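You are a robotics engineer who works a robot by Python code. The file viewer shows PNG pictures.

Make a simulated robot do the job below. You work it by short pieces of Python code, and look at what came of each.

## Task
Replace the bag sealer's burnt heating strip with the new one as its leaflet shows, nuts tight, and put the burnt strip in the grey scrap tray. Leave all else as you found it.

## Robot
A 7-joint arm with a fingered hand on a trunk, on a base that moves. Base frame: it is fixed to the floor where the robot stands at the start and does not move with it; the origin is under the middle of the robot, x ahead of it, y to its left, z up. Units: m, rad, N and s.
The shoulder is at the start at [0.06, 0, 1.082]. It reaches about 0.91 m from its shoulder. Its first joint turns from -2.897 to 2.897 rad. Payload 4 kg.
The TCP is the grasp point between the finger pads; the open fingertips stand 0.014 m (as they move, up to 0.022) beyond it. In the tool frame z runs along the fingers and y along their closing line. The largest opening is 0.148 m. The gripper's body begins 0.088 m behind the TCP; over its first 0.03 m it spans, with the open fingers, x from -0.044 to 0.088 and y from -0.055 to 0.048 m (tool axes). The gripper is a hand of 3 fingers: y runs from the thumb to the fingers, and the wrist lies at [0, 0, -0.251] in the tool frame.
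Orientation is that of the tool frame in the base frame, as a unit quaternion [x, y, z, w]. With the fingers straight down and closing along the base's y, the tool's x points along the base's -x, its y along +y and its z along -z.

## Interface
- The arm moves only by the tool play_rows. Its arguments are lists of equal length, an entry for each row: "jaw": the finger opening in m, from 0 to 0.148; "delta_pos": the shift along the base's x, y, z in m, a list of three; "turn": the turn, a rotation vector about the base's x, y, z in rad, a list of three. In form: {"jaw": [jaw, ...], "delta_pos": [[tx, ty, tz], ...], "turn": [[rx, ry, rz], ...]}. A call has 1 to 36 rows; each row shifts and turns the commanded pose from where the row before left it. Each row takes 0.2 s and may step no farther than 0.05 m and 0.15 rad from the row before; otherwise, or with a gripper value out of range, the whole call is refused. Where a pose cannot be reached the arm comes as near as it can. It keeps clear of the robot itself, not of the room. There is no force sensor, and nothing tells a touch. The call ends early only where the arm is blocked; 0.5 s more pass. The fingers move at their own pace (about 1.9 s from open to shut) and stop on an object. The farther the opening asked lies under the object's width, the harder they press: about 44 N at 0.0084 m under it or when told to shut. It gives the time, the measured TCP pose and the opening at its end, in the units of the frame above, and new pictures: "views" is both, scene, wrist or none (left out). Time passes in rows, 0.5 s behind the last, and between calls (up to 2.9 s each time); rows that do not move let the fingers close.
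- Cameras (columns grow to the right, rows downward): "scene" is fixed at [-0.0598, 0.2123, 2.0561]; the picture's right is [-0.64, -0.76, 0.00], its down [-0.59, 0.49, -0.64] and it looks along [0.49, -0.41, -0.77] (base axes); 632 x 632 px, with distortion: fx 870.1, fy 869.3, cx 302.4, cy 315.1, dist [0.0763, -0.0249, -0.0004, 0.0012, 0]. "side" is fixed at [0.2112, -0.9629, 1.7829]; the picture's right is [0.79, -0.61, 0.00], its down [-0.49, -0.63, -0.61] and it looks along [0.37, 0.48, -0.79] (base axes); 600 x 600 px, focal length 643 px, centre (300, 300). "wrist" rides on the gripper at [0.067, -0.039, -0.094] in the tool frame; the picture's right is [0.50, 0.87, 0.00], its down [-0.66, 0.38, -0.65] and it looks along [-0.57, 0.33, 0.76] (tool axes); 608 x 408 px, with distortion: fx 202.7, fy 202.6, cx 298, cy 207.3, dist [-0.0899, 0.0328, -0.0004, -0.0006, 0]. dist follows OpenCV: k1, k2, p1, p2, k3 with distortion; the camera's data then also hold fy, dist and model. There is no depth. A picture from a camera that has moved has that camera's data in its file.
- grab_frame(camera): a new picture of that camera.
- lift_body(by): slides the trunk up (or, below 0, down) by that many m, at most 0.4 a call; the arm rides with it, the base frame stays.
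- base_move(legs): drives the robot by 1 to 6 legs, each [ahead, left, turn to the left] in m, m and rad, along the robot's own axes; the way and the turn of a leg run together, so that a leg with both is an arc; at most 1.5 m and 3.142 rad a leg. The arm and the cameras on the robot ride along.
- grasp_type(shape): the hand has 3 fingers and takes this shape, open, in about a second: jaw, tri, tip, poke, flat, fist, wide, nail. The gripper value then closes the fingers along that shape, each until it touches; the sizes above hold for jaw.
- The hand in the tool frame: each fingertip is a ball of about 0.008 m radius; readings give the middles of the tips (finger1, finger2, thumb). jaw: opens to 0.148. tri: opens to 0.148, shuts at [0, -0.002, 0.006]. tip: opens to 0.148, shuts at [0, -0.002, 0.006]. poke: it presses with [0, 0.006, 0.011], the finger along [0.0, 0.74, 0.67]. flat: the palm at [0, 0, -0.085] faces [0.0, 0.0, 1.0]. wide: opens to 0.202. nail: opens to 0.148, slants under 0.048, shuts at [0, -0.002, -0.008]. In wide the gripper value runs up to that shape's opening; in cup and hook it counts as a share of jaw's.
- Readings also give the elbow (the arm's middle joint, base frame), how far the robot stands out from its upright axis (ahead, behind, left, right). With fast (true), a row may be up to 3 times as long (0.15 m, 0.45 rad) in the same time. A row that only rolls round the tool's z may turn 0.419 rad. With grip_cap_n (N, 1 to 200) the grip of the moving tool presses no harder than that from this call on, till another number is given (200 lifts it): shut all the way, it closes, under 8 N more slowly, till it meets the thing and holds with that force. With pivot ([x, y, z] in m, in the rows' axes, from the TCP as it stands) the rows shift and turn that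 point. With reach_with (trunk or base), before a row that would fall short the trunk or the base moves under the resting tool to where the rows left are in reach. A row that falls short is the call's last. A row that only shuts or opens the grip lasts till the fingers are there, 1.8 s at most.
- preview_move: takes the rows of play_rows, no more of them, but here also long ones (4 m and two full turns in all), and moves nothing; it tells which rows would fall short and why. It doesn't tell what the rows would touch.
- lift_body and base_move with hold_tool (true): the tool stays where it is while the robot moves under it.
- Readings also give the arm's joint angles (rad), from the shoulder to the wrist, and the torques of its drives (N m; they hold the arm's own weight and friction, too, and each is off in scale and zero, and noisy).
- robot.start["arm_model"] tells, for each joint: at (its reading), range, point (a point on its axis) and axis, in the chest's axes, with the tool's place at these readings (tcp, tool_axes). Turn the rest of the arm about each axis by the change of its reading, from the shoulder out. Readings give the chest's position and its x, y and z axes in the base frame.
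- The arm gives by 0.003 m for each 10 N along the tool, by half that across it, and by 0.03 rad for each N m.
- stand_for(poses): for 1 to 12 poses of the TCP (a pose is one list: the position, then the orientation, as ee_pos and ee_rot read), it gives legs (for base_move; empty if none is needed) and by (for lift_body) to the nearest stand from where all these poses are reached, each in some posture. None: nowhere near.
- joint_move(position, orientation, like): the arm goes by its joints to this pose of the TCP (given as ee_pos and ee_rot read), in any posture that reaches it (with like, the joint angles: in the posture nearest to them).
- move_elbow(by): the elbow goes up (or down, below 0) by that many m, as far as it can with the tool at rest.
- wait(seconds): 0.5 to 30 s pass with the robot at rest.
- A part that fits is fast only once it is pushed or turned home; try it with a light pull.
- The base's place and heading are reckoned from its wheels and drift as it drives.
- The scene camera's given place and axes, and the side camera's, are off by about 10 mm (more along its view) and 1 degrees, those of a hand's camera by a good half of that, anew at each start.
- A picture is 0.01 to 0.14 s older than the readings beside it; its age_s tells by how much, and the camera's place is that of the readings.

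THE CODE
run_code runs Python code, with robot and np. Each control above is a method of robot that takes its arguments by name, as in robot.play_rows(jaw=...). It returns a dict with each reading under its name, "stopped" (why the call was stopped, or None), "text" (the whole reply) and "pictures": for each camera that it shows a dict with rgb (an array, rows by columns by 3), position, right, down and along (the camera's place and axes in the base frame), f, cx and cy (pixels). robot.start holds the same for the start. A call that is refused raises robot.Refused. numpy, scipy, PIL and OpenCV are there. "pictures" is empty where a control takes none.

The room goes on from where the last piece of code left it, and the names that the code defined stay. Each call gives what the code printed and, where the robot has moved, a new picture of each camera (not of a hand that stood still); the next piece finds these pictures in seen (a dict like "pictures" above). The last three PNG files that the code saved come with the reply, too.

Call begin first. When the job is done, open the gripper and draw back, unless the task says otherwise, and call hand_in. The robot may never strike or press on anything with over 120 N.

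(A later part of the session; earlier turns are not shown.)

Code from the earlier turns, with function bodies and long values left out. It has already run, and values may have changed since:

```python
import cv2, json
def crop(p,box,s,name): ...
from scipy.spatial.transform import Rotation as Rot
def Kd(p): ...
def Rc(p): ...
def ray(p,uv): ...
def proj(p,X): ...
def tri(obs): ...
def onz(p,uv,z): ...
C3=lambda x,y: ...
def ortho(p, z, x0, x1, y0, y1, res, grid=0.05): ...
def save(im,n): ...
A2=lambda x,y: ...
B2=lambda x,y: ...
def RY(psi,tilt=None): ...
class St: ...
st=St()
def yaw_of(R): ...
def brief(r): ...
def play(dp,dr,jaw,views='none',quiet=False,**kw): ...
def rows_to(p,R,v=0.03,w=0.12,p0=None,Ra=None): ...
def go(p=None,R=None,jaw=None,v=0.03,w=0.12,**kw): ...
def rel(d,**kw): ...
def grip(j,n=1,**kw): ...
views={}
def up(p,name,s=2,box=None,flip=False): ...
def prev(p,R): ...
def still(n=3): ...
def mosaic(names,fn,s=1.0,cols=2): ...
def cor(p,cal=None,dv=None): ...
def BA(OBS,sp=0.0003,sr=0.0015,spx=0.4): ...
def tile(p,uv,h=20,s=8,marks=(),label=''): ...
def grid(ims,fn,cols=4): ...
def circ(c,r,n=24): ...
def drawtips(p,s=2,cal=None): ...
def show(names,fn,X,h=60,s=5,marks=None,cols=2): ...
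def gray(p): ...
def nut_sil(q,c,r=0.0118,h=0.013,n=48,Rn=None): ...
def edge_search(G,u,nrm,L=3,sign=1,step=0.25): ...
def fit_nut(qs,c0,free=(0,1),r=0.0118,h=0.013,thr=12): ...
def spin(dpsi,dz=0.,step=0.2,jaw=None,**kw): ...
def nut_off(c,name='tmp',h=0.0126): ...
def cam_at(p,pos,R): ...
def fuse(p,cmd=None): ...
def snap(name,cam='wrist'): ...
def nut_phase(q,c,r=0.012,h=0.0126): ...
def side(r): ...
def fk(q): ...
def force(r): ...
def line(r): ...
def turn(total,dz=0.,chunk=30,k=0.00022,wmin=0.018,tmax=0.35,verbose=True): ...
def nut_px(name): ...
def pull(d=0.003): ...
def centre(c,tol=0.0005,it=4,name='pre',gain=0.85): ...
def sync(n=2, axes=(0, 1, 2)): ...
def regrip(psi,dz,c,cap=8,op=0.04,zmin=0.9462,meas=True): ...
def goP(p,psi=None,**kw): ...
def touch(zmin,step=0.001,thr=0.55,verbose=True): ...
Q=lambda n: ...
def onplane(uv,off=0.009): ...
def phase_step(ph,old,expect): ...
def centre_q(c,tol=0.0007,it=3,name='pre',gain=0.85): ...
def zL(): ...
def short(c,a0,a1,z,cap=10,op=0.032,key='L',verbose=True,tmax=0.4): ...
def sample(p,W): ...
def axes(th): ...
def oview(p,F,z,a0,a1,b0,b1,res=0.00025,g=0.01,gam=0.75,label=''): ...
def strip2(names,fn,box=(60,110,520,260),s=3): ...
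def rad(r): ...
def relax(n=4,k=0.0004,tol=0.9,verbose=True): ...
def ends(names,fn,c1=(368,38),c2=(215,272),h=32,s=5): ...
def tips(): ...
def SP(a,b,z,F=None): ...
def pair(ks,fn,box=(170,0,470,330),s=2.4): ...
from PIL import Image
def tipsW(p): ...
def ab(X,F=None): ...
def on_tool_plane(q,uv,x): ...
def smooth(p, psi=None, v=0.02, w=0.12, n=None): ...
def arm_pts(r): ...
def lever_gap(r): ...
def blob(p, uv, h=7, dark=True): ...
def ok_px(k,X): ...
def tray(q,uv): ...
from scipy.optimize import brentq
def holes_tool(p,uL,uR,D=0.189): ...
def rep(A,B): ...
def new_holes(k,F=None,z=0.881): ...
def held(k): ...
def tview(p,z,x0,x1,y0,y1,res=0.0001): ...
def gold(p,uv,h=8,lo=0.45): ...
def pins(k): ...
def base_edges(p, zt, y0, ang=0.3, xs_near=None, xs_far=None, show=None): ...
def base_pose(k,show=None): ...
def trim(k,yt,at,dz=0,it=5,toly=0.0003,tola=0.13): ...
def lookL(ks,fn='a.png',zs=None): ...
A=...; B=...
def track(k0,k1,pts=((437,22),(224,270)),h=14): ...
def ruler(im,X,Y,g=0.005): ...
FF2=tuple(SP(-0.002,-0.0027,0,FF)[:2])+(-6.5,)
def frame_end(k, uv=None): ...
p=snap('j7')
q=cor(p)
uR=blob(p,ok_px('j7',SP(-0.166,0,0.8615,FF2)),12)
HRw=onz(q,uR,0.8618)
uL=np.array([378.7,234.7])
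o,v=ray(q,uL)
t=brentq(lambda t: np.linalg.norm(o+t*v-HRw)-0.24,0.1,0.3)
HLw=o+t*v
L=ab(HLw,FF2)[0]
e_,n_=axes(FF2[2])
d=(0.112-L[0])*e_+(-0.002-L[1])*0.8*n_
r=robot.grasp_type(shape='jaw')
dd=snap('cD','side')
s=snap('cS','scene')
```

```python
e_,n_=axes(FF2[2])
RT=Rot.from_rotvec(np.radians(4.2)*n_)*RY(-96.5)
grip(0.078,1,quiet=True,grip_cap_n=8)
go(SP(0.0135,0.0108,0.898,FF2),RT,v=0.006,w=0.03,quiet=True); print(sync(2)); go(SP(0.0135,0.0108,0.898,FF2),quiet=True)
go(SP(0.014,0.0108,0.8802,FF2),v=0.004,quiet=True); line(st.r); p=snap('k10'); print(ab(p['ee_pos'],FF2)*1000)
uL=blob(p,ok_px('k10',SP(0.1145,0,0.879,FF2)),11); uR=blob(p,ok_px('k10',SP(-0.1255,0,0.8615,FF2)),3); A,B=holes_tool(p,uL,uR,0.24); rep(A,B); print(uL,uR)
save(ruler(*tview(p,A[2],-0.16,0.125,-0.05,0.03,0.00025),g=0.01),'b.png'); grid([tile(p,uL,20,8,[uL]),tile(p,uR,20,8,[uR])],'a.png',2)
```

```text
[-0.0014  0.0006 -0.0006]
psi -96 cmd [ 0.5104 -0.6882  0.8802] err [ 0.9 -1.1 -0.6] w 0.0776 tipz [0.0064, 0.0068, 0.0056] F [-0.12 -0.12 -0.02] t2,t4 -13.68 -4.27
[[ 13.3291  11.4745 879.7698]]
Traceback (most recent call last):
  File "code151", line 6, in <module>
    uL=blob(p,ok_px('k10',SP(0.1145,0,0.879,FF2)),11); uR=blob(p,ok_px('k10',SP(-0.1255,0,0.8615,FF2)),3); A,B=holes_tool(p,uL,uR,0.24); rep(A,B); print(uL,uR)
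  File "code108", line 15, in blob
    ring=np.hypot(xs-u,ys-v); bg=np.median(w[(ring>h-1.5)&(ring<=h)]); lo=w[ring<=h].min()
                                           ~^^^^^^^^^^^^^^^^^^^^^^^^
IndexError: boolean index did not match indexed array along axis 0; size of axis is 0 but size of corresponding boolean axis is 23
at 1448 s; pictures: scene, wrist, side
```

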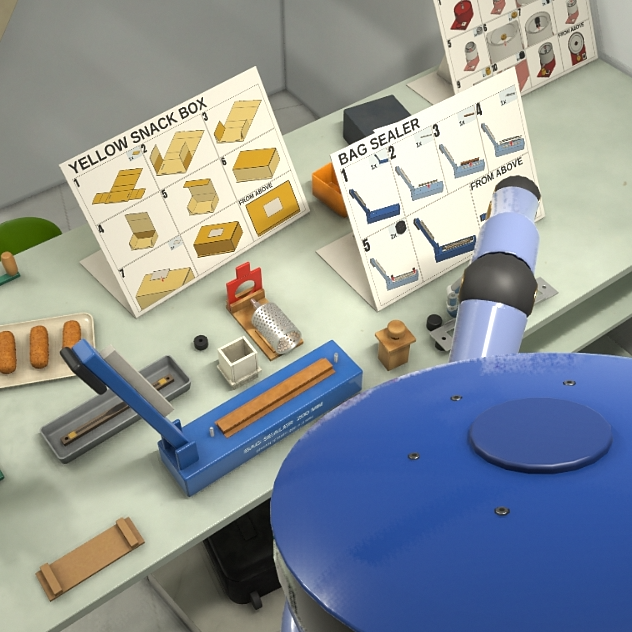

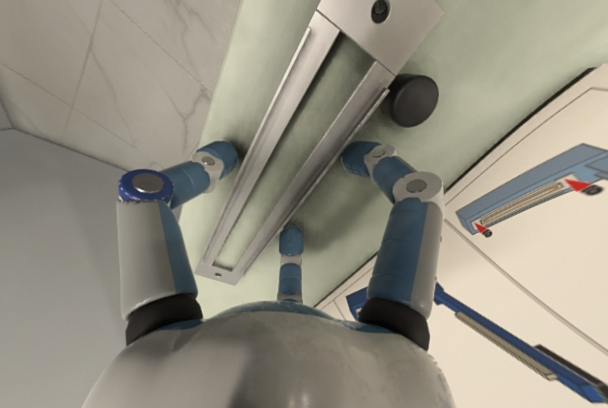

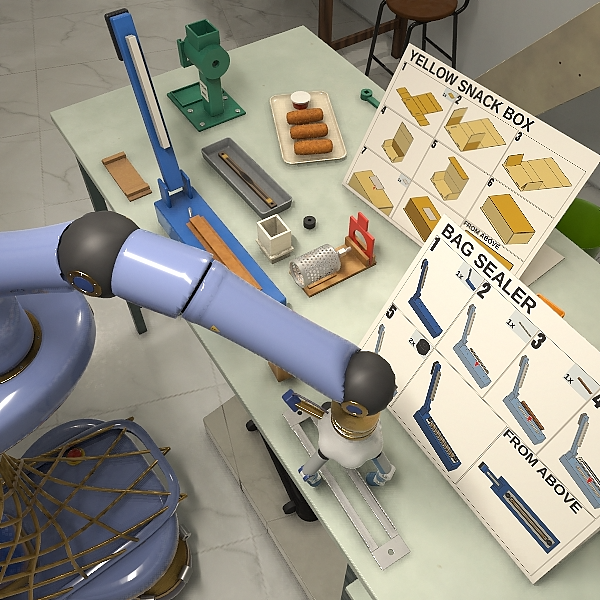

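```python
rel(st.R.apply([0.004,0,0]),quiet=True); p=snap('k11')
def fholes(k,uL0=None,uR0=None):
    p=views[k]; uR=blob(p,uR0 if uR0 is not None else st.fR,3)
    g=cv2.copyMakeBorder(p['rgb'],20,0,0,0,cv2.BORDER_REPLICATE); uL=blob({'rgb':g},np.array(uL0 if uL0 is not None else st.fL)+[0,20],15)-[0,20]
    st.fL,st.fR=uL,uR; A,B=holes_tool(p,uL,uR,0.24); print(k,uL.round(1),uR.round(1),'L',(A*1000).round(1),end=''); rep(A,B); return A,B
fholes('k11',(375,19),(217,275))
grip(0.059,1,quiet=True,grip_cap_n=8); line(st.r); tips()
for i in range(2):
    still(4); line(st.r); tips()
snap('k12'); A,B=fholes('k12')
save(np.vstack([ruler(*tview(views[k],A[2],-0.165,0.125,-0.05,0.03,0.00025),g=0.01) for k in ('k11','k12')]),'b.png'); grid([tile(views['k12'],st.fL,20,8,[st.fL]),tile(views['k12'],st.fR,20,8,[st.fR])],'a.png',2)
```

```text
k11 [372.9  23.4] [216.4 276.2] L [ 95.7 -11.7   8. ]  centre tool mm [-24.26 -12.38   7.99] angle 0.33
psi -96 cmd [ 0.5109 -0.6842  0.8805] err [ 0.6 -1.2  0.7] w 0.0601 tipz [0.0053, 0.005, 0.0059] F [ 0.29 -0.83  0.01] t2,t4 -13.45 -4.6
    tips [[29.6, 18.5, 5.3], [-28.5, 18.9, 5.0], [-0.8, -39.9, 5.9]]
psi -96 cmd [ 0.5109 -0.6842  0.8805] err [ 0.6 -1.1  0.7] w 0.0604 tipz [0.005, 0.005, 0.0054] F [ 0.07 -0.51  0.  ] t2,t4 -13.35 -4.37
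    tips [[27.8, 18.4, 5.0], [-27.8, 19.5, 5.0], [0.0, -41.4, 5.4]]
psi -96 cmd [ 0.5109 -0.6842  0.8805] err [ 0.6 -1.2  0.8] w 0.0607 tipz [0.0054, 0.0059, 0.0054] F [ 0.52 -0.23  0.03] t2,t4 -13.12 -4.11
    tips [[29.5, 19.2, 5.4], [-28.8, 19.5, 5.9], [0.0, -41.4, 5.4]]
k12 [374.5  25.8] [217.7 276.9] L [ 95.5 -10.6   7.7]  centre tool mm [-24.52 -10.99   7.75] angle 0.20
at 1452 s; pictures: scene, wrist, side, b.png, a.png
```

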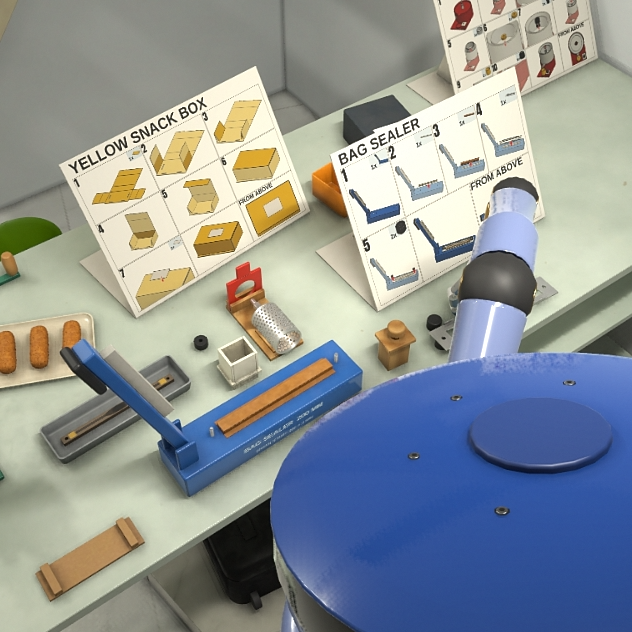

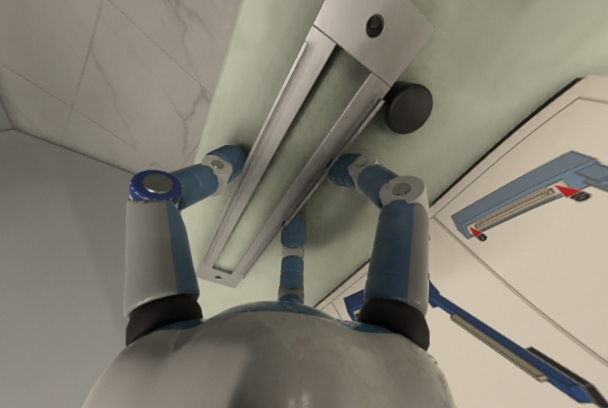

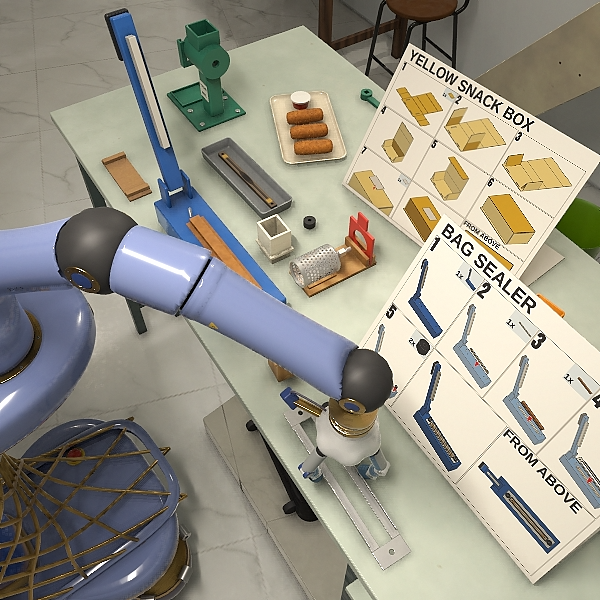

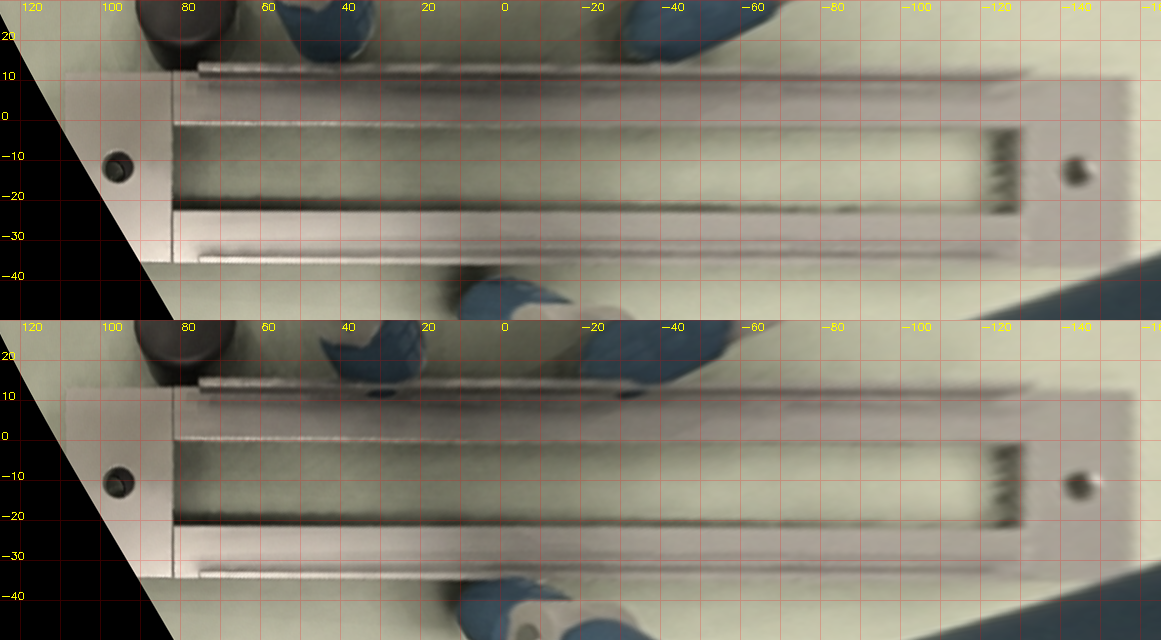

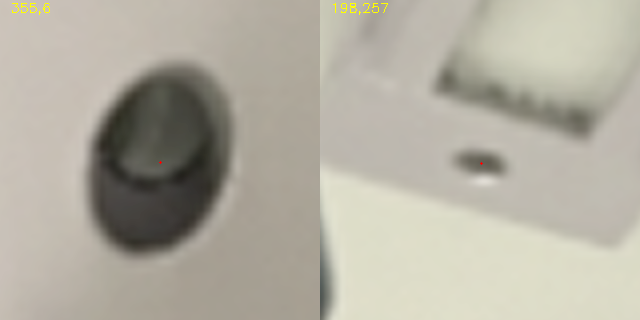

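```python
for i,dz in enumerate((0.002,0.002,0.003,0.005)):
    rel([0,0,dz],v=0.002,quiet=True); line(st.r); tips(); snap('k1%d'%(3+i)); fholes('k1%d'%(3+i))
still(15); snap('k17'); A,B=fholes('k17'); tips()
save(np.vstack([ruler(*tview(views[k],0.0077,-0.165,0.125,-0.05,0.03,0.00025),g=0.01) for k in ('k12','k15','k17')]),'b.png')
```

```text
psi -96 cmd [ 0.5109 -0.6842  0.8825] err [ 0.3 -1.7 -1.2] w 0.0601 tipz [0.0053, 0.0048, 0.0054] F [-0.03 -0.66 -0.02] t2,t4 -13.87 -4.84
    tips [[26.6, 19.2, 5.3], [-28.8, 18.7, 4.8], [0.0, -41.4, 5.4]]
k13 [374.8  25.2] [217.8 276.7] L [ 95.7 -10.6   7.9]  centre tool mm [-24.28 -10.99   7.93] angle 0.19
psi -96 cmd [ 0.5109 -0.6842  0.8845] err [ 0.  -1.1 -0.4] w 0.0606 tipz [0.0051, 0.0048, 0.0054] F [ 0.12 -0.43  0.  ] t2,t4 -13.76 -4.78
    tips [[28.4, 18.6, 5.1], [-29.2, 19.9, 4.8], [0.0, -41.4, 5.4]]
k14 [376.5  26.6] [218.2 274.7] L [96.2 -9.1 10. ]  centre tool mm [-23.84 -10.39  10.02] angle 0.62
psi -96 cmd [ 0.5109 -0.6842  0.8875] err [ 1.2 -1.1 -1.3] w 0.0606 tipz [0.0051, 0.0042, 0.0054] F [ 0.02 -0.36  0.  ] t2,t4 -13.67 -4.84
    tips [[28.4, 18.6, 5.1], [-29.0, 18.4, 4.2], [0.0, -41.4, 5.4]]
k15 [376.7  24.7] [219.2 271.5] L [97.4 -8.7 13.4]  centre tool mm [-22.62 -10.29  13.41] angle 0.74
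psi -96 cmd [ 0.5109 -0.6842  0.8925] err [ 0.5 -2.7  0.8] w 0.0592 tipz [0.0051, 0.0057, 0.0054] F [ 0.12 -0.48  0.01] t2,t4 -13.59 -4.82
    tips [[28.4, 18.6, 5.1], [-28.3, 19.5, 5.7], [0.0, -41.4, 5.4]]
k16 [376.6  24.6] [219.8 270.3] L [97.7 -8.4 14.9]  centre tool mm [-22.34 -10.09  14.88] angle 0.78
k17 [377.4  23.4] [220.6 267.6] L [98.7 -7.8 17.7]  centre tool mm [-21.27  -9.85  17.71] angle 0.96
    tips [[27.7, 17.5, 4.3], [-28.2, 20.0, 5.7], [0.0, -41.4, 5.4]]
at 1459 s; pictures: scene, wrist, side, b.png
```

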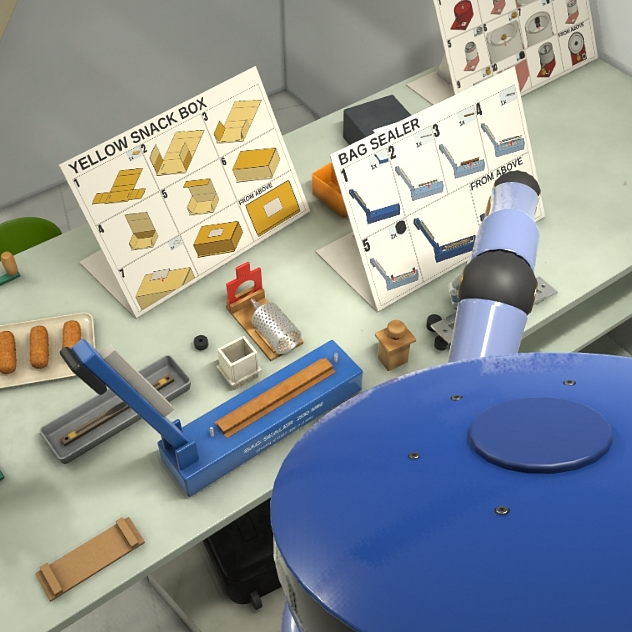

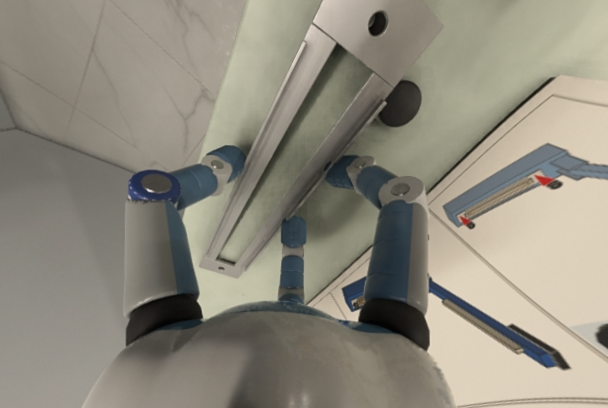

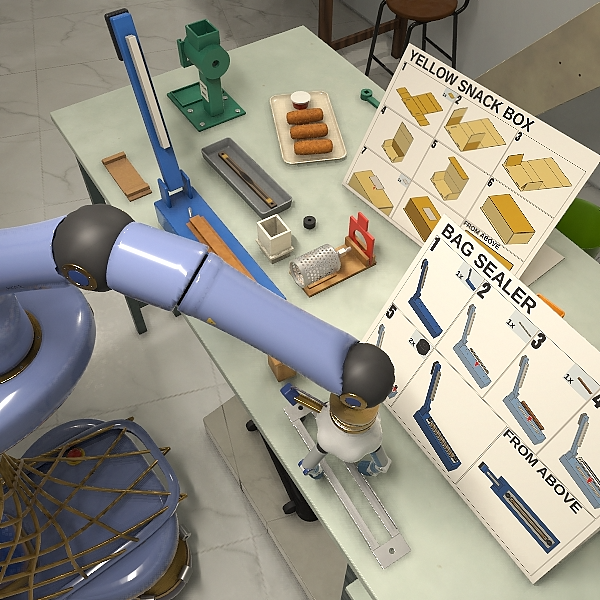

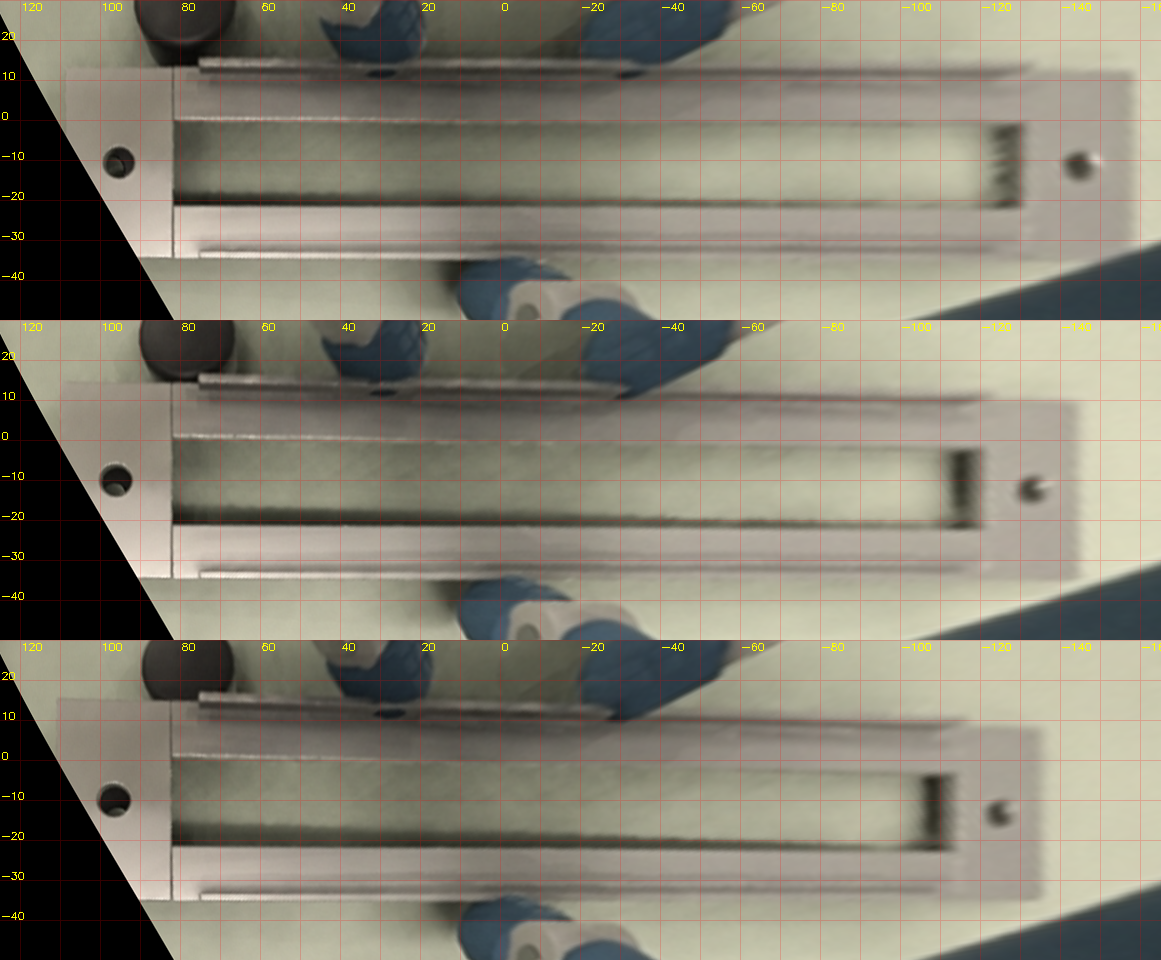

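```python
rel([0,0,-0.0115],v=0.002,quiet=True); line(st.r); snap('k18'); fholes('k18',uR0=(218,275))
grip(0.078,1,quiet=True); still(2); line(st.r); snap('k19'); A,B=fholes('k19',uR0=(217,276))
C=(A+B)/2; ang=np.degrees(np.arctan2((A-B)[1],(A-B)[0]))
d=np.array([C[0]-0.0015,C[1]+0.0108,C[2]-0.0078]); print(d,ang)
rel(st.R.apply([0,0,-0.002]),quiet=True); rel(st.R.apply([d[0],d[1],0]),v=0.005,quiet=True); line(st.r)
rel(st.R.apply([0,0,0.002+d[2]]),v=0.001,quiet=True); line(st.r); tips(); snap('k20')
save(np.vstack([ruler(*tview(views[k],0.0077,-0.165,0.125,-0.05,0.03,0.00025),g=0.01) for k in ('k19','k20')]),'b.png')
```

```text
psi -96 cmd [ 0.5109 -0.6842  0.881 ] err [-0.3 -2.2  1.3] w 0.0605 tipz [0.0045, 0.0043, 0.0061] F [ 0.06 -0.93 -0.01] t2,t4 -13.47 -4.67
k18 [373.2  23.7] [217.8 275.1] L [ 96.  -11.2   9.5]  centre tool mm [-23.98 -11.56   9.52] angle 0.19
psi -96 cmd [ 0.5109 -0.6842  0.881 ] err [-0.3 -2.3  1. ] w 0.0777 tipz [0.0066, 0.0054, 0.006] F [ 0.02 -0.36  0.  ] t2,t4 -13.44 -4.5
k19 [372.1  24.4] [217.7 275.6] L [ 95.5 -11.5   9.2]  centre tool mm [-24.47 -11.7    9.17] angle 0.08
[-0.026  -0.0009  0.0014] 0.08236301179095393
psi -96 cmd [ 0.507  -0.71    0.8811] err [ 2.3 -1.4  1.2] w 0.0777 tipz [0.0066, 0.0054, 0.006] F [ 0.02 -0.04  0.05] t2,t4 -13.92 -4.47
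psi -96 cmd [ 0.507  -0.7097  0.8777] err [ 0.6 -2.3  0.8] w 0.0777 tipz [0.0066, 0.0054, 0.006] F [-0.08 -0.27 -0.05] t2,t4 -14.1 -4.47
    tips [[40.5, 23.1, 6.6], [-39.7, 23.8, 5.4], [0.3, -46.9, 6.0]]
at 1466 s; pictures: scene, wrist, side, b.png
```

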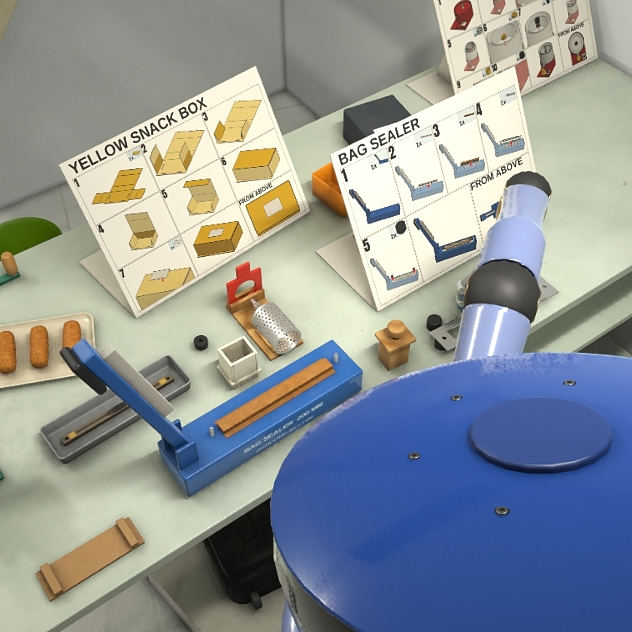

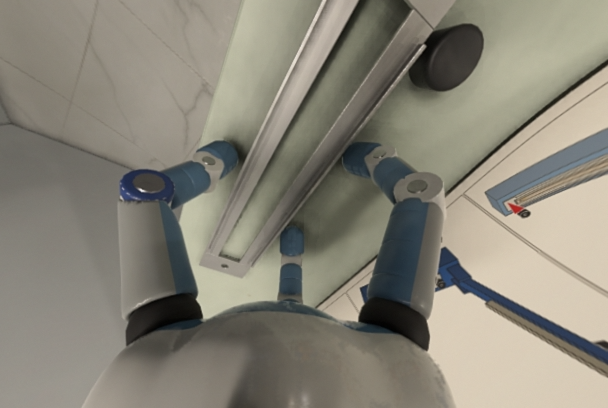

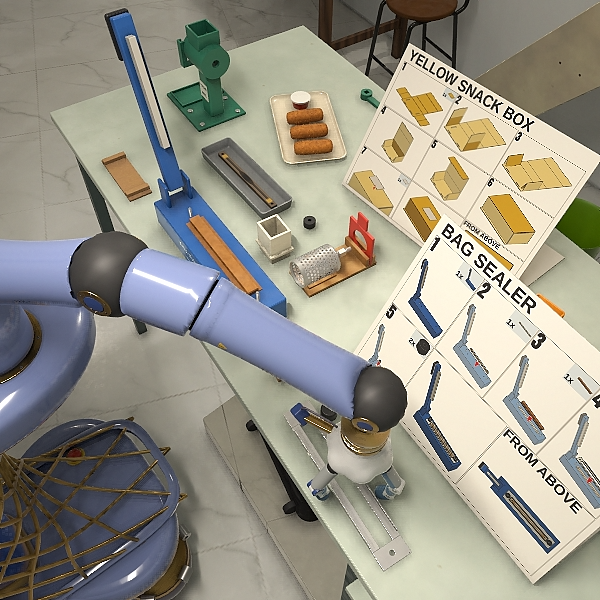

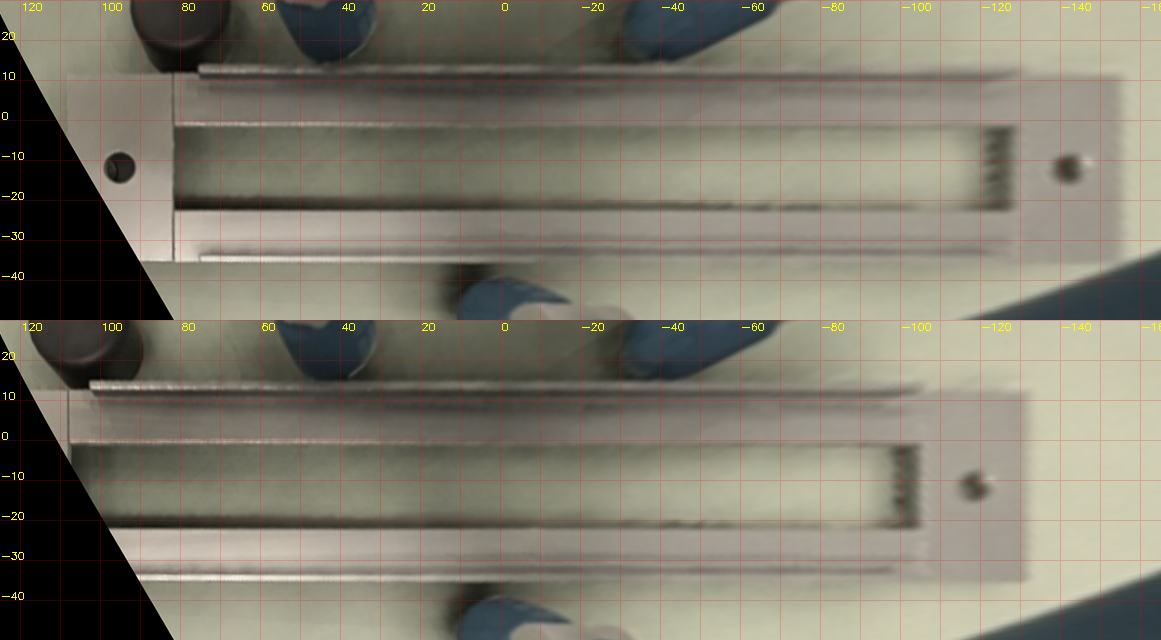

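```python
import inspect
print(st.p, st.psi, st.jaw)
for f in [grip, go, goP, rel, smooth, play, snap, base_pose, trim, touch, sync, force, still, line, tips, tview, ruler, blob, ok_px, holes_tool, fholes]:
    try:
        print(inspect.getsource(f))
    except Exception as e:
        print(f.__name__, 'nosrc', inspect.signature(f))
```

```text
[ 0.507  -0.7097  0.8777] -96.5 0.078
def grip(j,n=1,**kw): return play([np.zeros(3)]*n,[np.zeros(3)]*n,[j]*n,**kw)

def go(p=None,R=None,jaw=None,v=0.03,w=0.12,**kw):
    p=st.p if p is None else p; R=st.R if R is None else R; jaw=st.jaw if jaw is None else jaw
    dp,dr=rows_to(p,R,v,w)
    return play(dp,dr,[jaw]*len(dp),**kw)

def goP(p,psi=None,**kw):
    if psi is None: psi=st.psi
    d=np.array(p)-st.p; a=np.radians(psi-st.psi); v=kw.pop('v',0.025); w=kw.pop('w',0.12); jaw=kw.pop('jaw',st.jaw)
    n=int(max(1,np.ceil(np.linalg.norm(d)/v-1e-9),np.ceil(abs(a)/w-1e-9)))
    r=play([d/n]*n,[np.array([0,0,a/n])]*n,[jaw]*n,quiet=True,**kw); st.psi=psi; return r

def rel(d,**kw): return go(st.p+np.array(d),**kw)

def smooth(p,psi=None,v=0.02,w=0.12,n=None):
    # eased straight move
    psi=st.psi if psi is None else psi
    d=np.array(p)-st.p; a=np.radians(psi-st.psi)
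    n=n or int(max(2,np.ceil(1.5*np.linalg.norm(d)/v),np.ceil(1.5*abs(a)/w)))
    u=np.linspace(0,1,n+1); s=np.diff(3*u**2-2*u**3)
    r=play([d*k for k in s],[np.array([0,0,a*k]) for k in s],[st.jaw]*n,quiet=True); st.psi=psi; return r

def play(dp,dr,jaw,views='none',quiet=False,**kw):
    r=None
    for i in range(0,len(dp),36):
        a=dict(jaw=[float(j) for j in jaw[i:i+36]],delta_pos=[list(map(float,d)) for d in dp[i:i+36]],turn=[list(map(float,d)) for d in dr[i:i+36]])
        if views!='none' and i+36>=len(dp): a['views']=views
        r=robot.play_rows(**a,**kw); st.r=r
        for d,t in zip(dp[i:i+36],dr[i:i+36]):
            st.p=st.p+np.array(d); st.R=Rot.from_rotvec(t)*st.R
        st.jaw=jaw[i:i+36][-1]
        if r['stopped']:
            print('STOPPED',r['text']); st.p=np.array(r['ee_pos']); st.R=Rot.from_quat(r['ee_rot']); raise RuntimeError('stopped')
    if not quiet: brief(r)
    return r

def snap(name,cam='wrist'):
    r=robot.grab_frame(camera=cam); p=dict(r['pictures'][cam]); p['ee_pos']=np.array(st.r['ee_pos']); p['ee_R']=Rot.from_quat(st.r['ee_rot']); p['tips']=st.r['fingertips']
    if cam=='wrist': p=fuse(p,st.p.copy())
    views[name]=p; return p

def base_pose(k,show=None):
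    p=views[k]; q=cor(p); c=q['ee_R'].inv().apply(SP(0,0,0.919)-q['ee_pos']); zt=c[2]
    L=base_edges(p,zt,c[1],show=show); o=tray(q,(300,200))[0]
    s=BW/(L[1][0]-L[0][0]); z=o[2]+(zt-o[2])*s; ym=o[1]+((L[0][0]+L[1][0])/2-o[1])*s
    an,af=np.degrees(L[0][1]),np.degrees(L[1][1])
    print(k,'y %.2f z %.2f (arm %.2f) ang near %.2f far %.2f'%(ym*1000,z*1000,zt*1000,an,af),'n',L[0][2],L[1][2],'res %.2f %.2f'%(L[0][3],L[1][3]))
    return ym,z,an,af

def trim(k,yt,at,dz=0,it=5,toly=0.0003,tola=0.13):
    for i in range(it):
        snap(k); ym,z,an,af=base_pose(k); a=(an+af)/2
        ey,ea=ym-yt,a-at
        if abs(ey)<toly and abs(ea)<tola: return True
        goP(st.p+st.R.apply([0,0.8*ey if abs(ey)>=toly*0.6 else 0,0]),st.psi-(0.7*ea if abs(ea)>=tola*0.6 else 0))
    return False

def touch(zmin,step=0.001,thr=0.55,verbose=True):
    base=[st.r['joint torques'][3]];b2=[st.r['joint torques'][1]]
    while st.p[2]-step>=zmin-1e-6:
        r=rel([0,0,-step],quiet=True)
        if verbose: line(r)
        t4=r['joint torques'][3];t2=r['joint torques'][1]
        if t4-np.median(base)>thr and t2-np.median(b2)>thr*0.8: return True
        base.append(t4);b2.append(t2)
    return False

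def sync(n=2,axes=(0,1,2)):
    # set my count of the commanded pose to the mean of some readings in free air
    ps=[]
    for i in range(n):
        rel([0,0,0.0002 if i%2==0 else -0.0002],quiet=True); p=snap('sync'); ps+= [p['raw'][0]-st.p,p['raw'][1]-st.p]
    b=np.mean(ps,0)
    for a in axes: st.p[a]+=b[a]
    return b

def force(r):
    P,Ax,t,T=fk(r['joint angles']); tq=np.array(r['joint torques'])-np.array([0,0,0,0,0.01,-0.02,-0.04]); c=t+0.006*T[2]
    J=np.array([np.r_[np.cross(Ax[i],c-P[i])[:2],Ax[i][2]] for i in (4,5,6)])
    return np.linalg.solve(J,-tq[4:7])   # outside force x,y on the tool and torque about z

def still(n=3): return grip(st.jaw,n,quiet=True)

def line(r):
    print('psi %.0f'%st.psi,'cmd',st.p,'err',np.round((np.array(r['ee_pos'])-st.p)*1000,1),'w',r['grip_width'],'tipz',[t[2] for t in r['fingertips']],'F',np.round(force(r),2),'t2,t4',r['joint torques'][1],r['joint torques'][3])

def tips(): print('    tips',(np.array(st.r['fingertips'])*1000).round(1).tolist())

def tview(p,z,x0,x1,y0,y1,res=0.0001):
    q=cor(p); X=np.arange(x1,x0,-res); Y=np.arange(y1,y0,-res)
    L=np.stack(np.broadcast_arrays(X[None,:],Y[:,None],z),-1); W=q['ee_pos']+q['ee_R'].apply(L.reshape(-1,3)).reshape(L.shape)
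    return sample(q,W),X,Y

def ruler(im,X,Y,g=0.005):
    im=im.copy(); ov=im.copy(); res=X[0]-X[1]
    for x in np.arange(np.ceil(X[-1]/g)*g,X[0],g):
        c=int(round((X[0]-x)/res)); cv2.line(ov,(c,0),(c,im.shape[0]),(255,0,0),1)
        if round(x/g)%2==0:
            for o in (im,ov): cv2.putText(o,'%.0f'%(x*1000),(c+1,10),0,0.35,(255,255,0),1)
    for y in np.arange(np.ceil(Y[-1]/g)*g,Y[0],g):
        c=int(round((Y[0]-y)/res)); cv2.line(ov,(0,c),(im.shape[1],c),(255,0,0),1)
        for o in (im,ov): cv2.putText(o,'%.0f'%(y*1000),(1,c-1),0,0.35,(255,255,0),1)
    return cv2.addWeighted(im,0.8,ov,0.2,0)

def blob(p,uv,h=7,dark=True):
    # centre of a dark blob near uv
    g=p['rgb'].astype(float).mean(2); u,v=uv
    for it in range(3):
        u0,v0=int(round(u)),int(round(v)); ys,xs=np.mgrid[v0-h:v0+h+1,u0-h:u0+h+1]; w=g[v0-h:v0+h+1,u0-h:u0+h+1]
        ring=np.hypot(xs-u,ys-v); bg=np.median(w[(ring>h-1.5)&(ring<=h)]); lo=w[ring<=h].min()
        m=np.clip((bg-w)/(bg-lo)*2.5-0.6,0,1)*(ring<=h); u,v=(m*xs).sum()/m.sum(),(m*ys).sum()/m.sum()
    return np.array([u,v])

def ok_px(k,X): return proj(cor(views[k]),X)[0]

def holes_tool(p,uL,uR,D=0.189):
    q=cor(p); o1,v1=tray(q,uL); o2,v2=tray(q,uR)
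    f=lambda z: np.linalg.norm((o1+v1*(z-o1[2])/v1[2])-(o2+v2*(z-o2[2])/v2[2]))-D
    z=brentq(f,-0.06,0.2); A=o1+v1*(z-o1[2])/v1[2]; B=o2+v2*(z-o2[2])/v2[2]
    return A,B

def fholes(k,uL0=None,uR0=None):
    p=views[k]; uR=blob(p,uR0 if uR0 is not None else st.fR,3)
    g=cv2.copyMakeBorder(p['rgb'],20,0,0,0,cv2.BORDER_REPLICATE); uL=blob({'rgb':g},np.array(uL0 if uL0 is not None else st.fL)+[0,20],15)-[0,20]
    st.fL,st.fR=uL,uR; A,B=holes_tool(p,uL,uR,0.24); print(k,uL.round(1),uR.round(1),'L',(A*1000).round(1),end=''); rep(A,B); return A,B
at 1466 s; pictures: none, as the robot has not moved
```

```python
r=go(st.p+st.R.apply([0.002,0,0]),quiet=True); line(r)
snap('m0')
for j in [0.066,0.059]:
    r=grip(j,1,quiet=True,grip_cap_n=8); line(r); tips()
p=snap('m1')
a=views['m0']['rgb'];b=p['rgb']
save(np.vstack([up(a,2),up(b,2)]),'m1.png') if 'up' in globals() else None
print(blob(views['m0'],(225,267),3),blob(p,(225,267),3))
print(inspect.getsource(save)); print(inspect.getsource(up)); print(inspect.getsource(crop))
```

```text
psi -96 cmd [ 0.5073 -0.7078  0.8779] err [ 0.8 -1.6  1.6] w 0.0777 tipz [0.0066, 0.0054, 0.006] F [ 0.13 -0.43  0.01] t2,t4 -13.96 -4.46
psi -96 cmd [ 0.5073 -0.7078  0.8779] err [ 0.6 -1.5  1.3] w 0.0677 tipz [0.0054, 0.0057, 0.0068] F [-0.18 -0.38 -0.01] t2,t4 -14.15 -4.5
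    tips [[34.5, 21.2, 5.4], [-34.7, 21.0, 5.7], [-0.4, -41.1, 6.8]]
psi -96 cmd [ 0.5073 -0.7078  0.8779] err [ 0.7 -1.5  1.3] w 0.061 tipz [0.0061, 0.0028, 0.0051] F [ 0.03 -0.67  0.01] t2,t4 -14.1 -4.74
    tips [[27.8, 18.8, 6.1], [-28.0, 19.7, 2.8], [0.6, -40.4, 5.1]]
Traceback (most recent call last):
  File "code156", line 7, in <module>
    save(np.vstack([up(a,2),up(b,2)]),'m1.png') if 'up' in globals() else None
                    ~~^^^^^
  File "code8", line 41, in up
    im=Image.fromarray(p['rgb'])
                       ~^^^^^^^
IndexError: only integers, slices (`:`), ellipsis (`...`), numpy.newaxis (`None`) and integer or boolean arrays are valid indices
at 1468 s; pictures: scene, wrist, side
```

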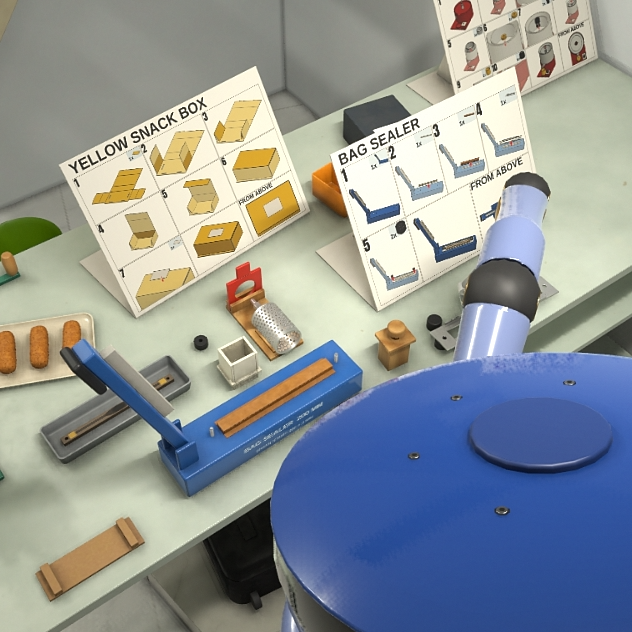

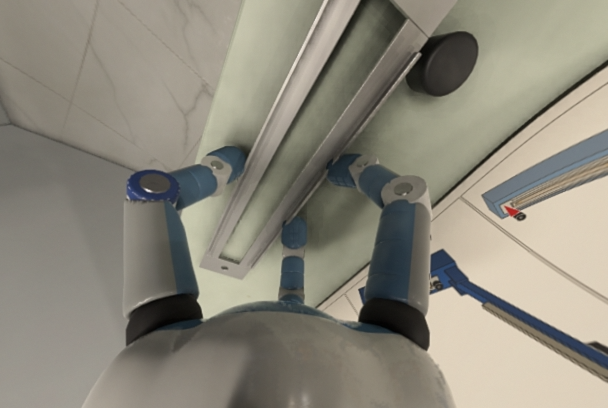

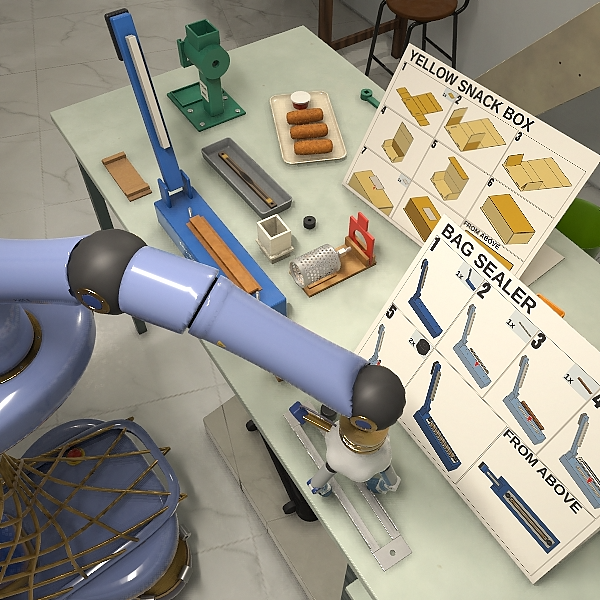

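```python
def Z(k,x0=150,x1=480,y0=0,y1=300,s=3):
    im=views[k]['rgb'][y0:y1,x0:x1]
    return cv2.resize(im,None,fx=s,fy=s,interpolation=cv2.INTER_CUBIC)
def sv(im,name): Image.fromarray(np.ascontiguousarray(im)).save(name)
sv(np.hstack([Z('m0',s=2),Z('m1',s=2)]),'m1.png')
print(blob(views['m0'],(225,267),3),blob(views['m1'],(225,267),3))
```

```text
[223.5927 266.5509] [224.2203 267.5333]
at 1468 s; pictures: m1.png
```

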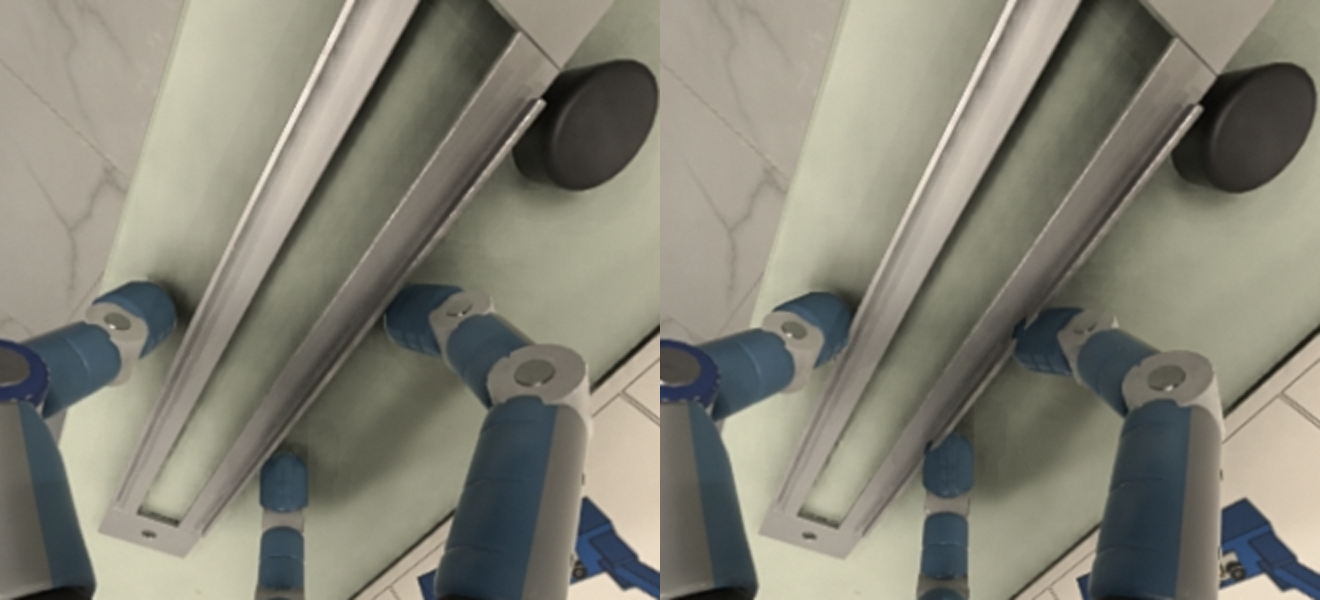

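```python
u=np.array([224.2,267.5])
for i in range(5):
    r=rel([0,0,0.002],quiet=True); line(r); tips()
    p=snap('m%d'%(i+2)); u=blob(p,u,3); print(u)
sv(np.hstack([Z('m3',s=2),Z('m6',s=2)]),'m1.png')
```

```text
psi -96 cmd [ 0.5073 -0.7078  0.8799] err [ 1.3 -2.   1.3] w 0.0613 tipz [0.0048, 0.0051, 0.0064] F [ 0.15 -0.51  0.02] t2,t4 -14.37 -4.9
    tips [[28.4, 18.8, 4.8], [-28.6, 17.7, 5.1], [-0.1, -40.5, 6.4]]
[223.1606 266.446 ]
psi -96 cmd [ 0.5073 -0.7078  0.8819] err [ 0.1 -0.9 -1.2] w 0.0609 tipz [0.0054, 0.0053, 0.0064] F [ 0.21 -0.56  0.01] t2,t4 -14.35 -4.96
    tips [[28.7, 16.9, 5.4], [-28.4, 17.6, 5.3], [-0.9, -41.9, 6.4]]
[222.9245 265.9435]
psi -96 cmd [ 0.5073 -0.7078  0.8839] err [ 1.7 -1.7 -0.1] w 0.0609 tipz [0.0054, 0.0053, 0.0064] F [ 0.23 -0.63  0.  ] t2,t4 -14.42 -4.93
    tips [[28.7, 16.9, 5.4], [-28.4, 17.6, 5.3], [-0.9, -41.9, 6.4]]
[222.8562 265.949 ]
psi -96 cmd [ 0.5073 -0.7078  0.8859] err [ 1.3 -1.5  1. ] w 0.0609 tipz [0.0054, 0.0053, 0.0064] F [-0.15 -0.35 -0.04] t2,t4 -14.17 -4.55
    tips [[28.7, 16.9, 5.4], [-28.4, 17.6, 5.3], [-0.9, -41.9, 6.4]]
[222.8675 265.9656]
psi -96 cmd [ 0.5073 -0.7078  0.8879] err [ 0.8 -1.4 -1.5] w 0.0609 tipz [0.0054, 0.0053, 0.0064] F [ 0.27 -0.7   0.  ] t2,t4 -14.12 -4.95
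    tips [[28.7, 16.9, 5.4], [-28.4, 17.6, 5.3], [-0.9, -41.9, 6.4]]
[222.4738 266.3003]
at 1471 s; pictures: scene, wrist, side, m1.png
```

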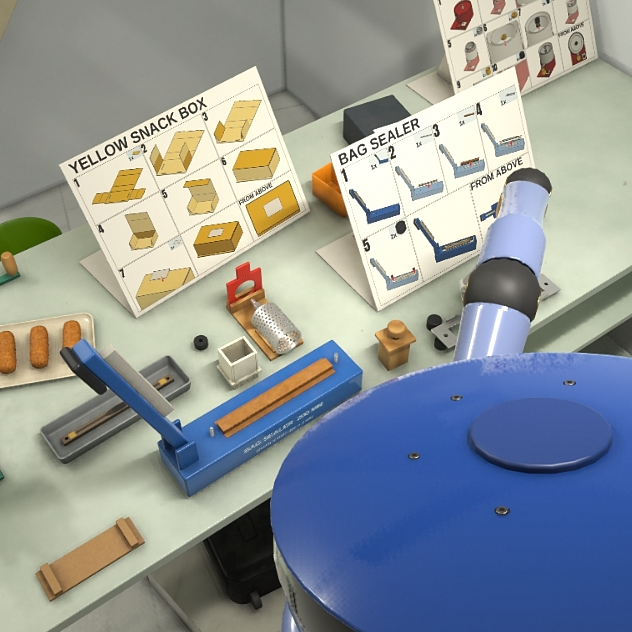

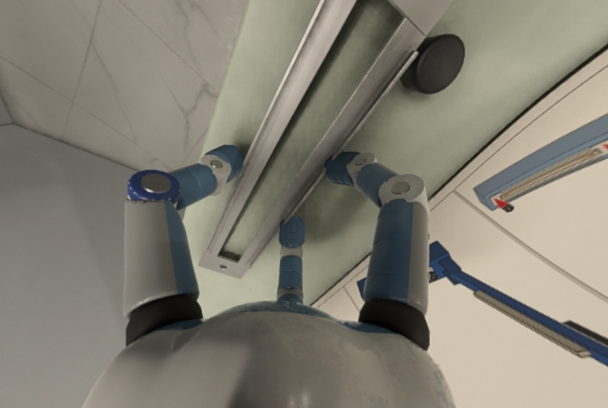

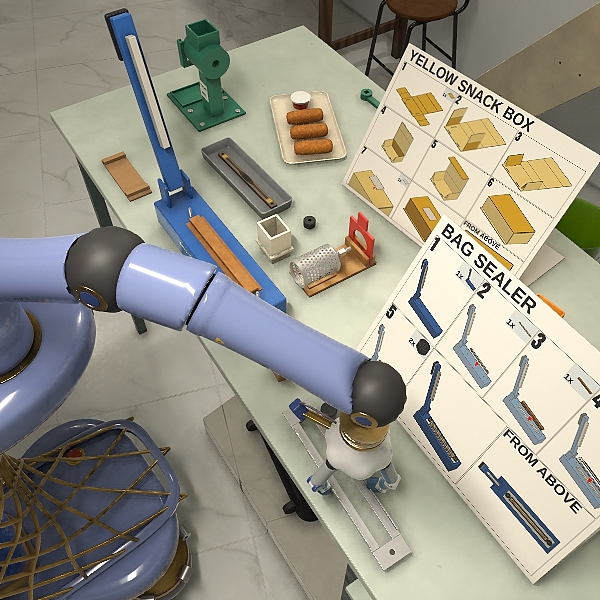

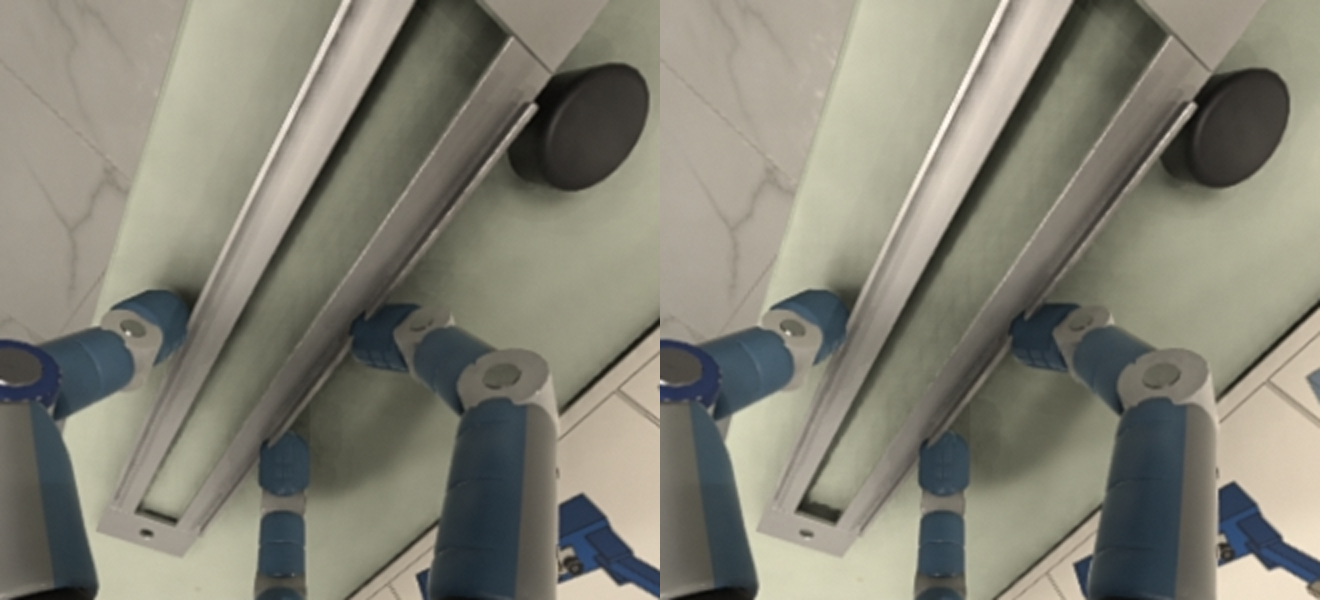

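```python
r=rel([0,0,0.004],v=0.002,quiet=True); line(r); tips()
p=snap('m7'); u=blob(p,u,3); print(u)
for i in range(3):
    r=still(10); line(r); tips()
    p=snap('m%d'%(8+i)); u=blob(p,u,3); print(u)
sv(np.hstack([Z('m7',s=2),Z('m10',s=2)]),'m1.png')
```

```text
psi -96 cmd [ 0.5073 -0.7078  0.8919] err [0.1 0.4 0.3] w 0.0609 tipz [0.0054, 0.0053, 0.0064] F [ 0.27 -0.7   0.  ] t2,t4 -13.94 -5.06
    tips [[28.7, 16.9, 5.4], [-28.4, 17.6, 5.3], [-0.9, -41.9, 6.4]]
[222.0728 266.5868]
psi -96 cmd [ 0.5073 -0.7078  0.8919] err [0.  0.4 0.3] w 0.0614 tipz [0.0054, 0.0053, 0.0064] F [ 0.15 -0.55  0.01] t2,t4 -14.33 -4.8
    tips [[28.7, 16.9, 5.4], [-28.4, 17.6, 5.3], [-0.9, -41.9, 6.4]]
[222.144  266.7087]
psi -96 cmd [ 0.5073 -0.7078  0.8919] err [0.  0.5 0.3] w 0.0614 tipz [0.0054, 0.0053, 0.0064] F [ 0.09 -0.36  0.01] t2,t4 -14.29 -4.83
    tips [[28.7, 16.9, 5.4], [-28.4, 17.6, 5.3], [-0.9, -41.9, 6.4]]
[222.1499 266.7337]
psi -96 cmd [ 0.5073 -0.7078  0.8919] err [0.  0.5 0.3] w 0.0614 tipz [0.0054, 0.0053, 0.0064] F [ 0.23 -0.36 -0.02] t2,t4 -14.29 -4.88
    tips [[28.7, 16.9, 5.4], [-28.4, 17.6, 5.3], [-0.9, -41.9, 6.4]]
[222.1321 266.7128]
at 1478 s; pictures: scene, wrist, side, m1.png
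```

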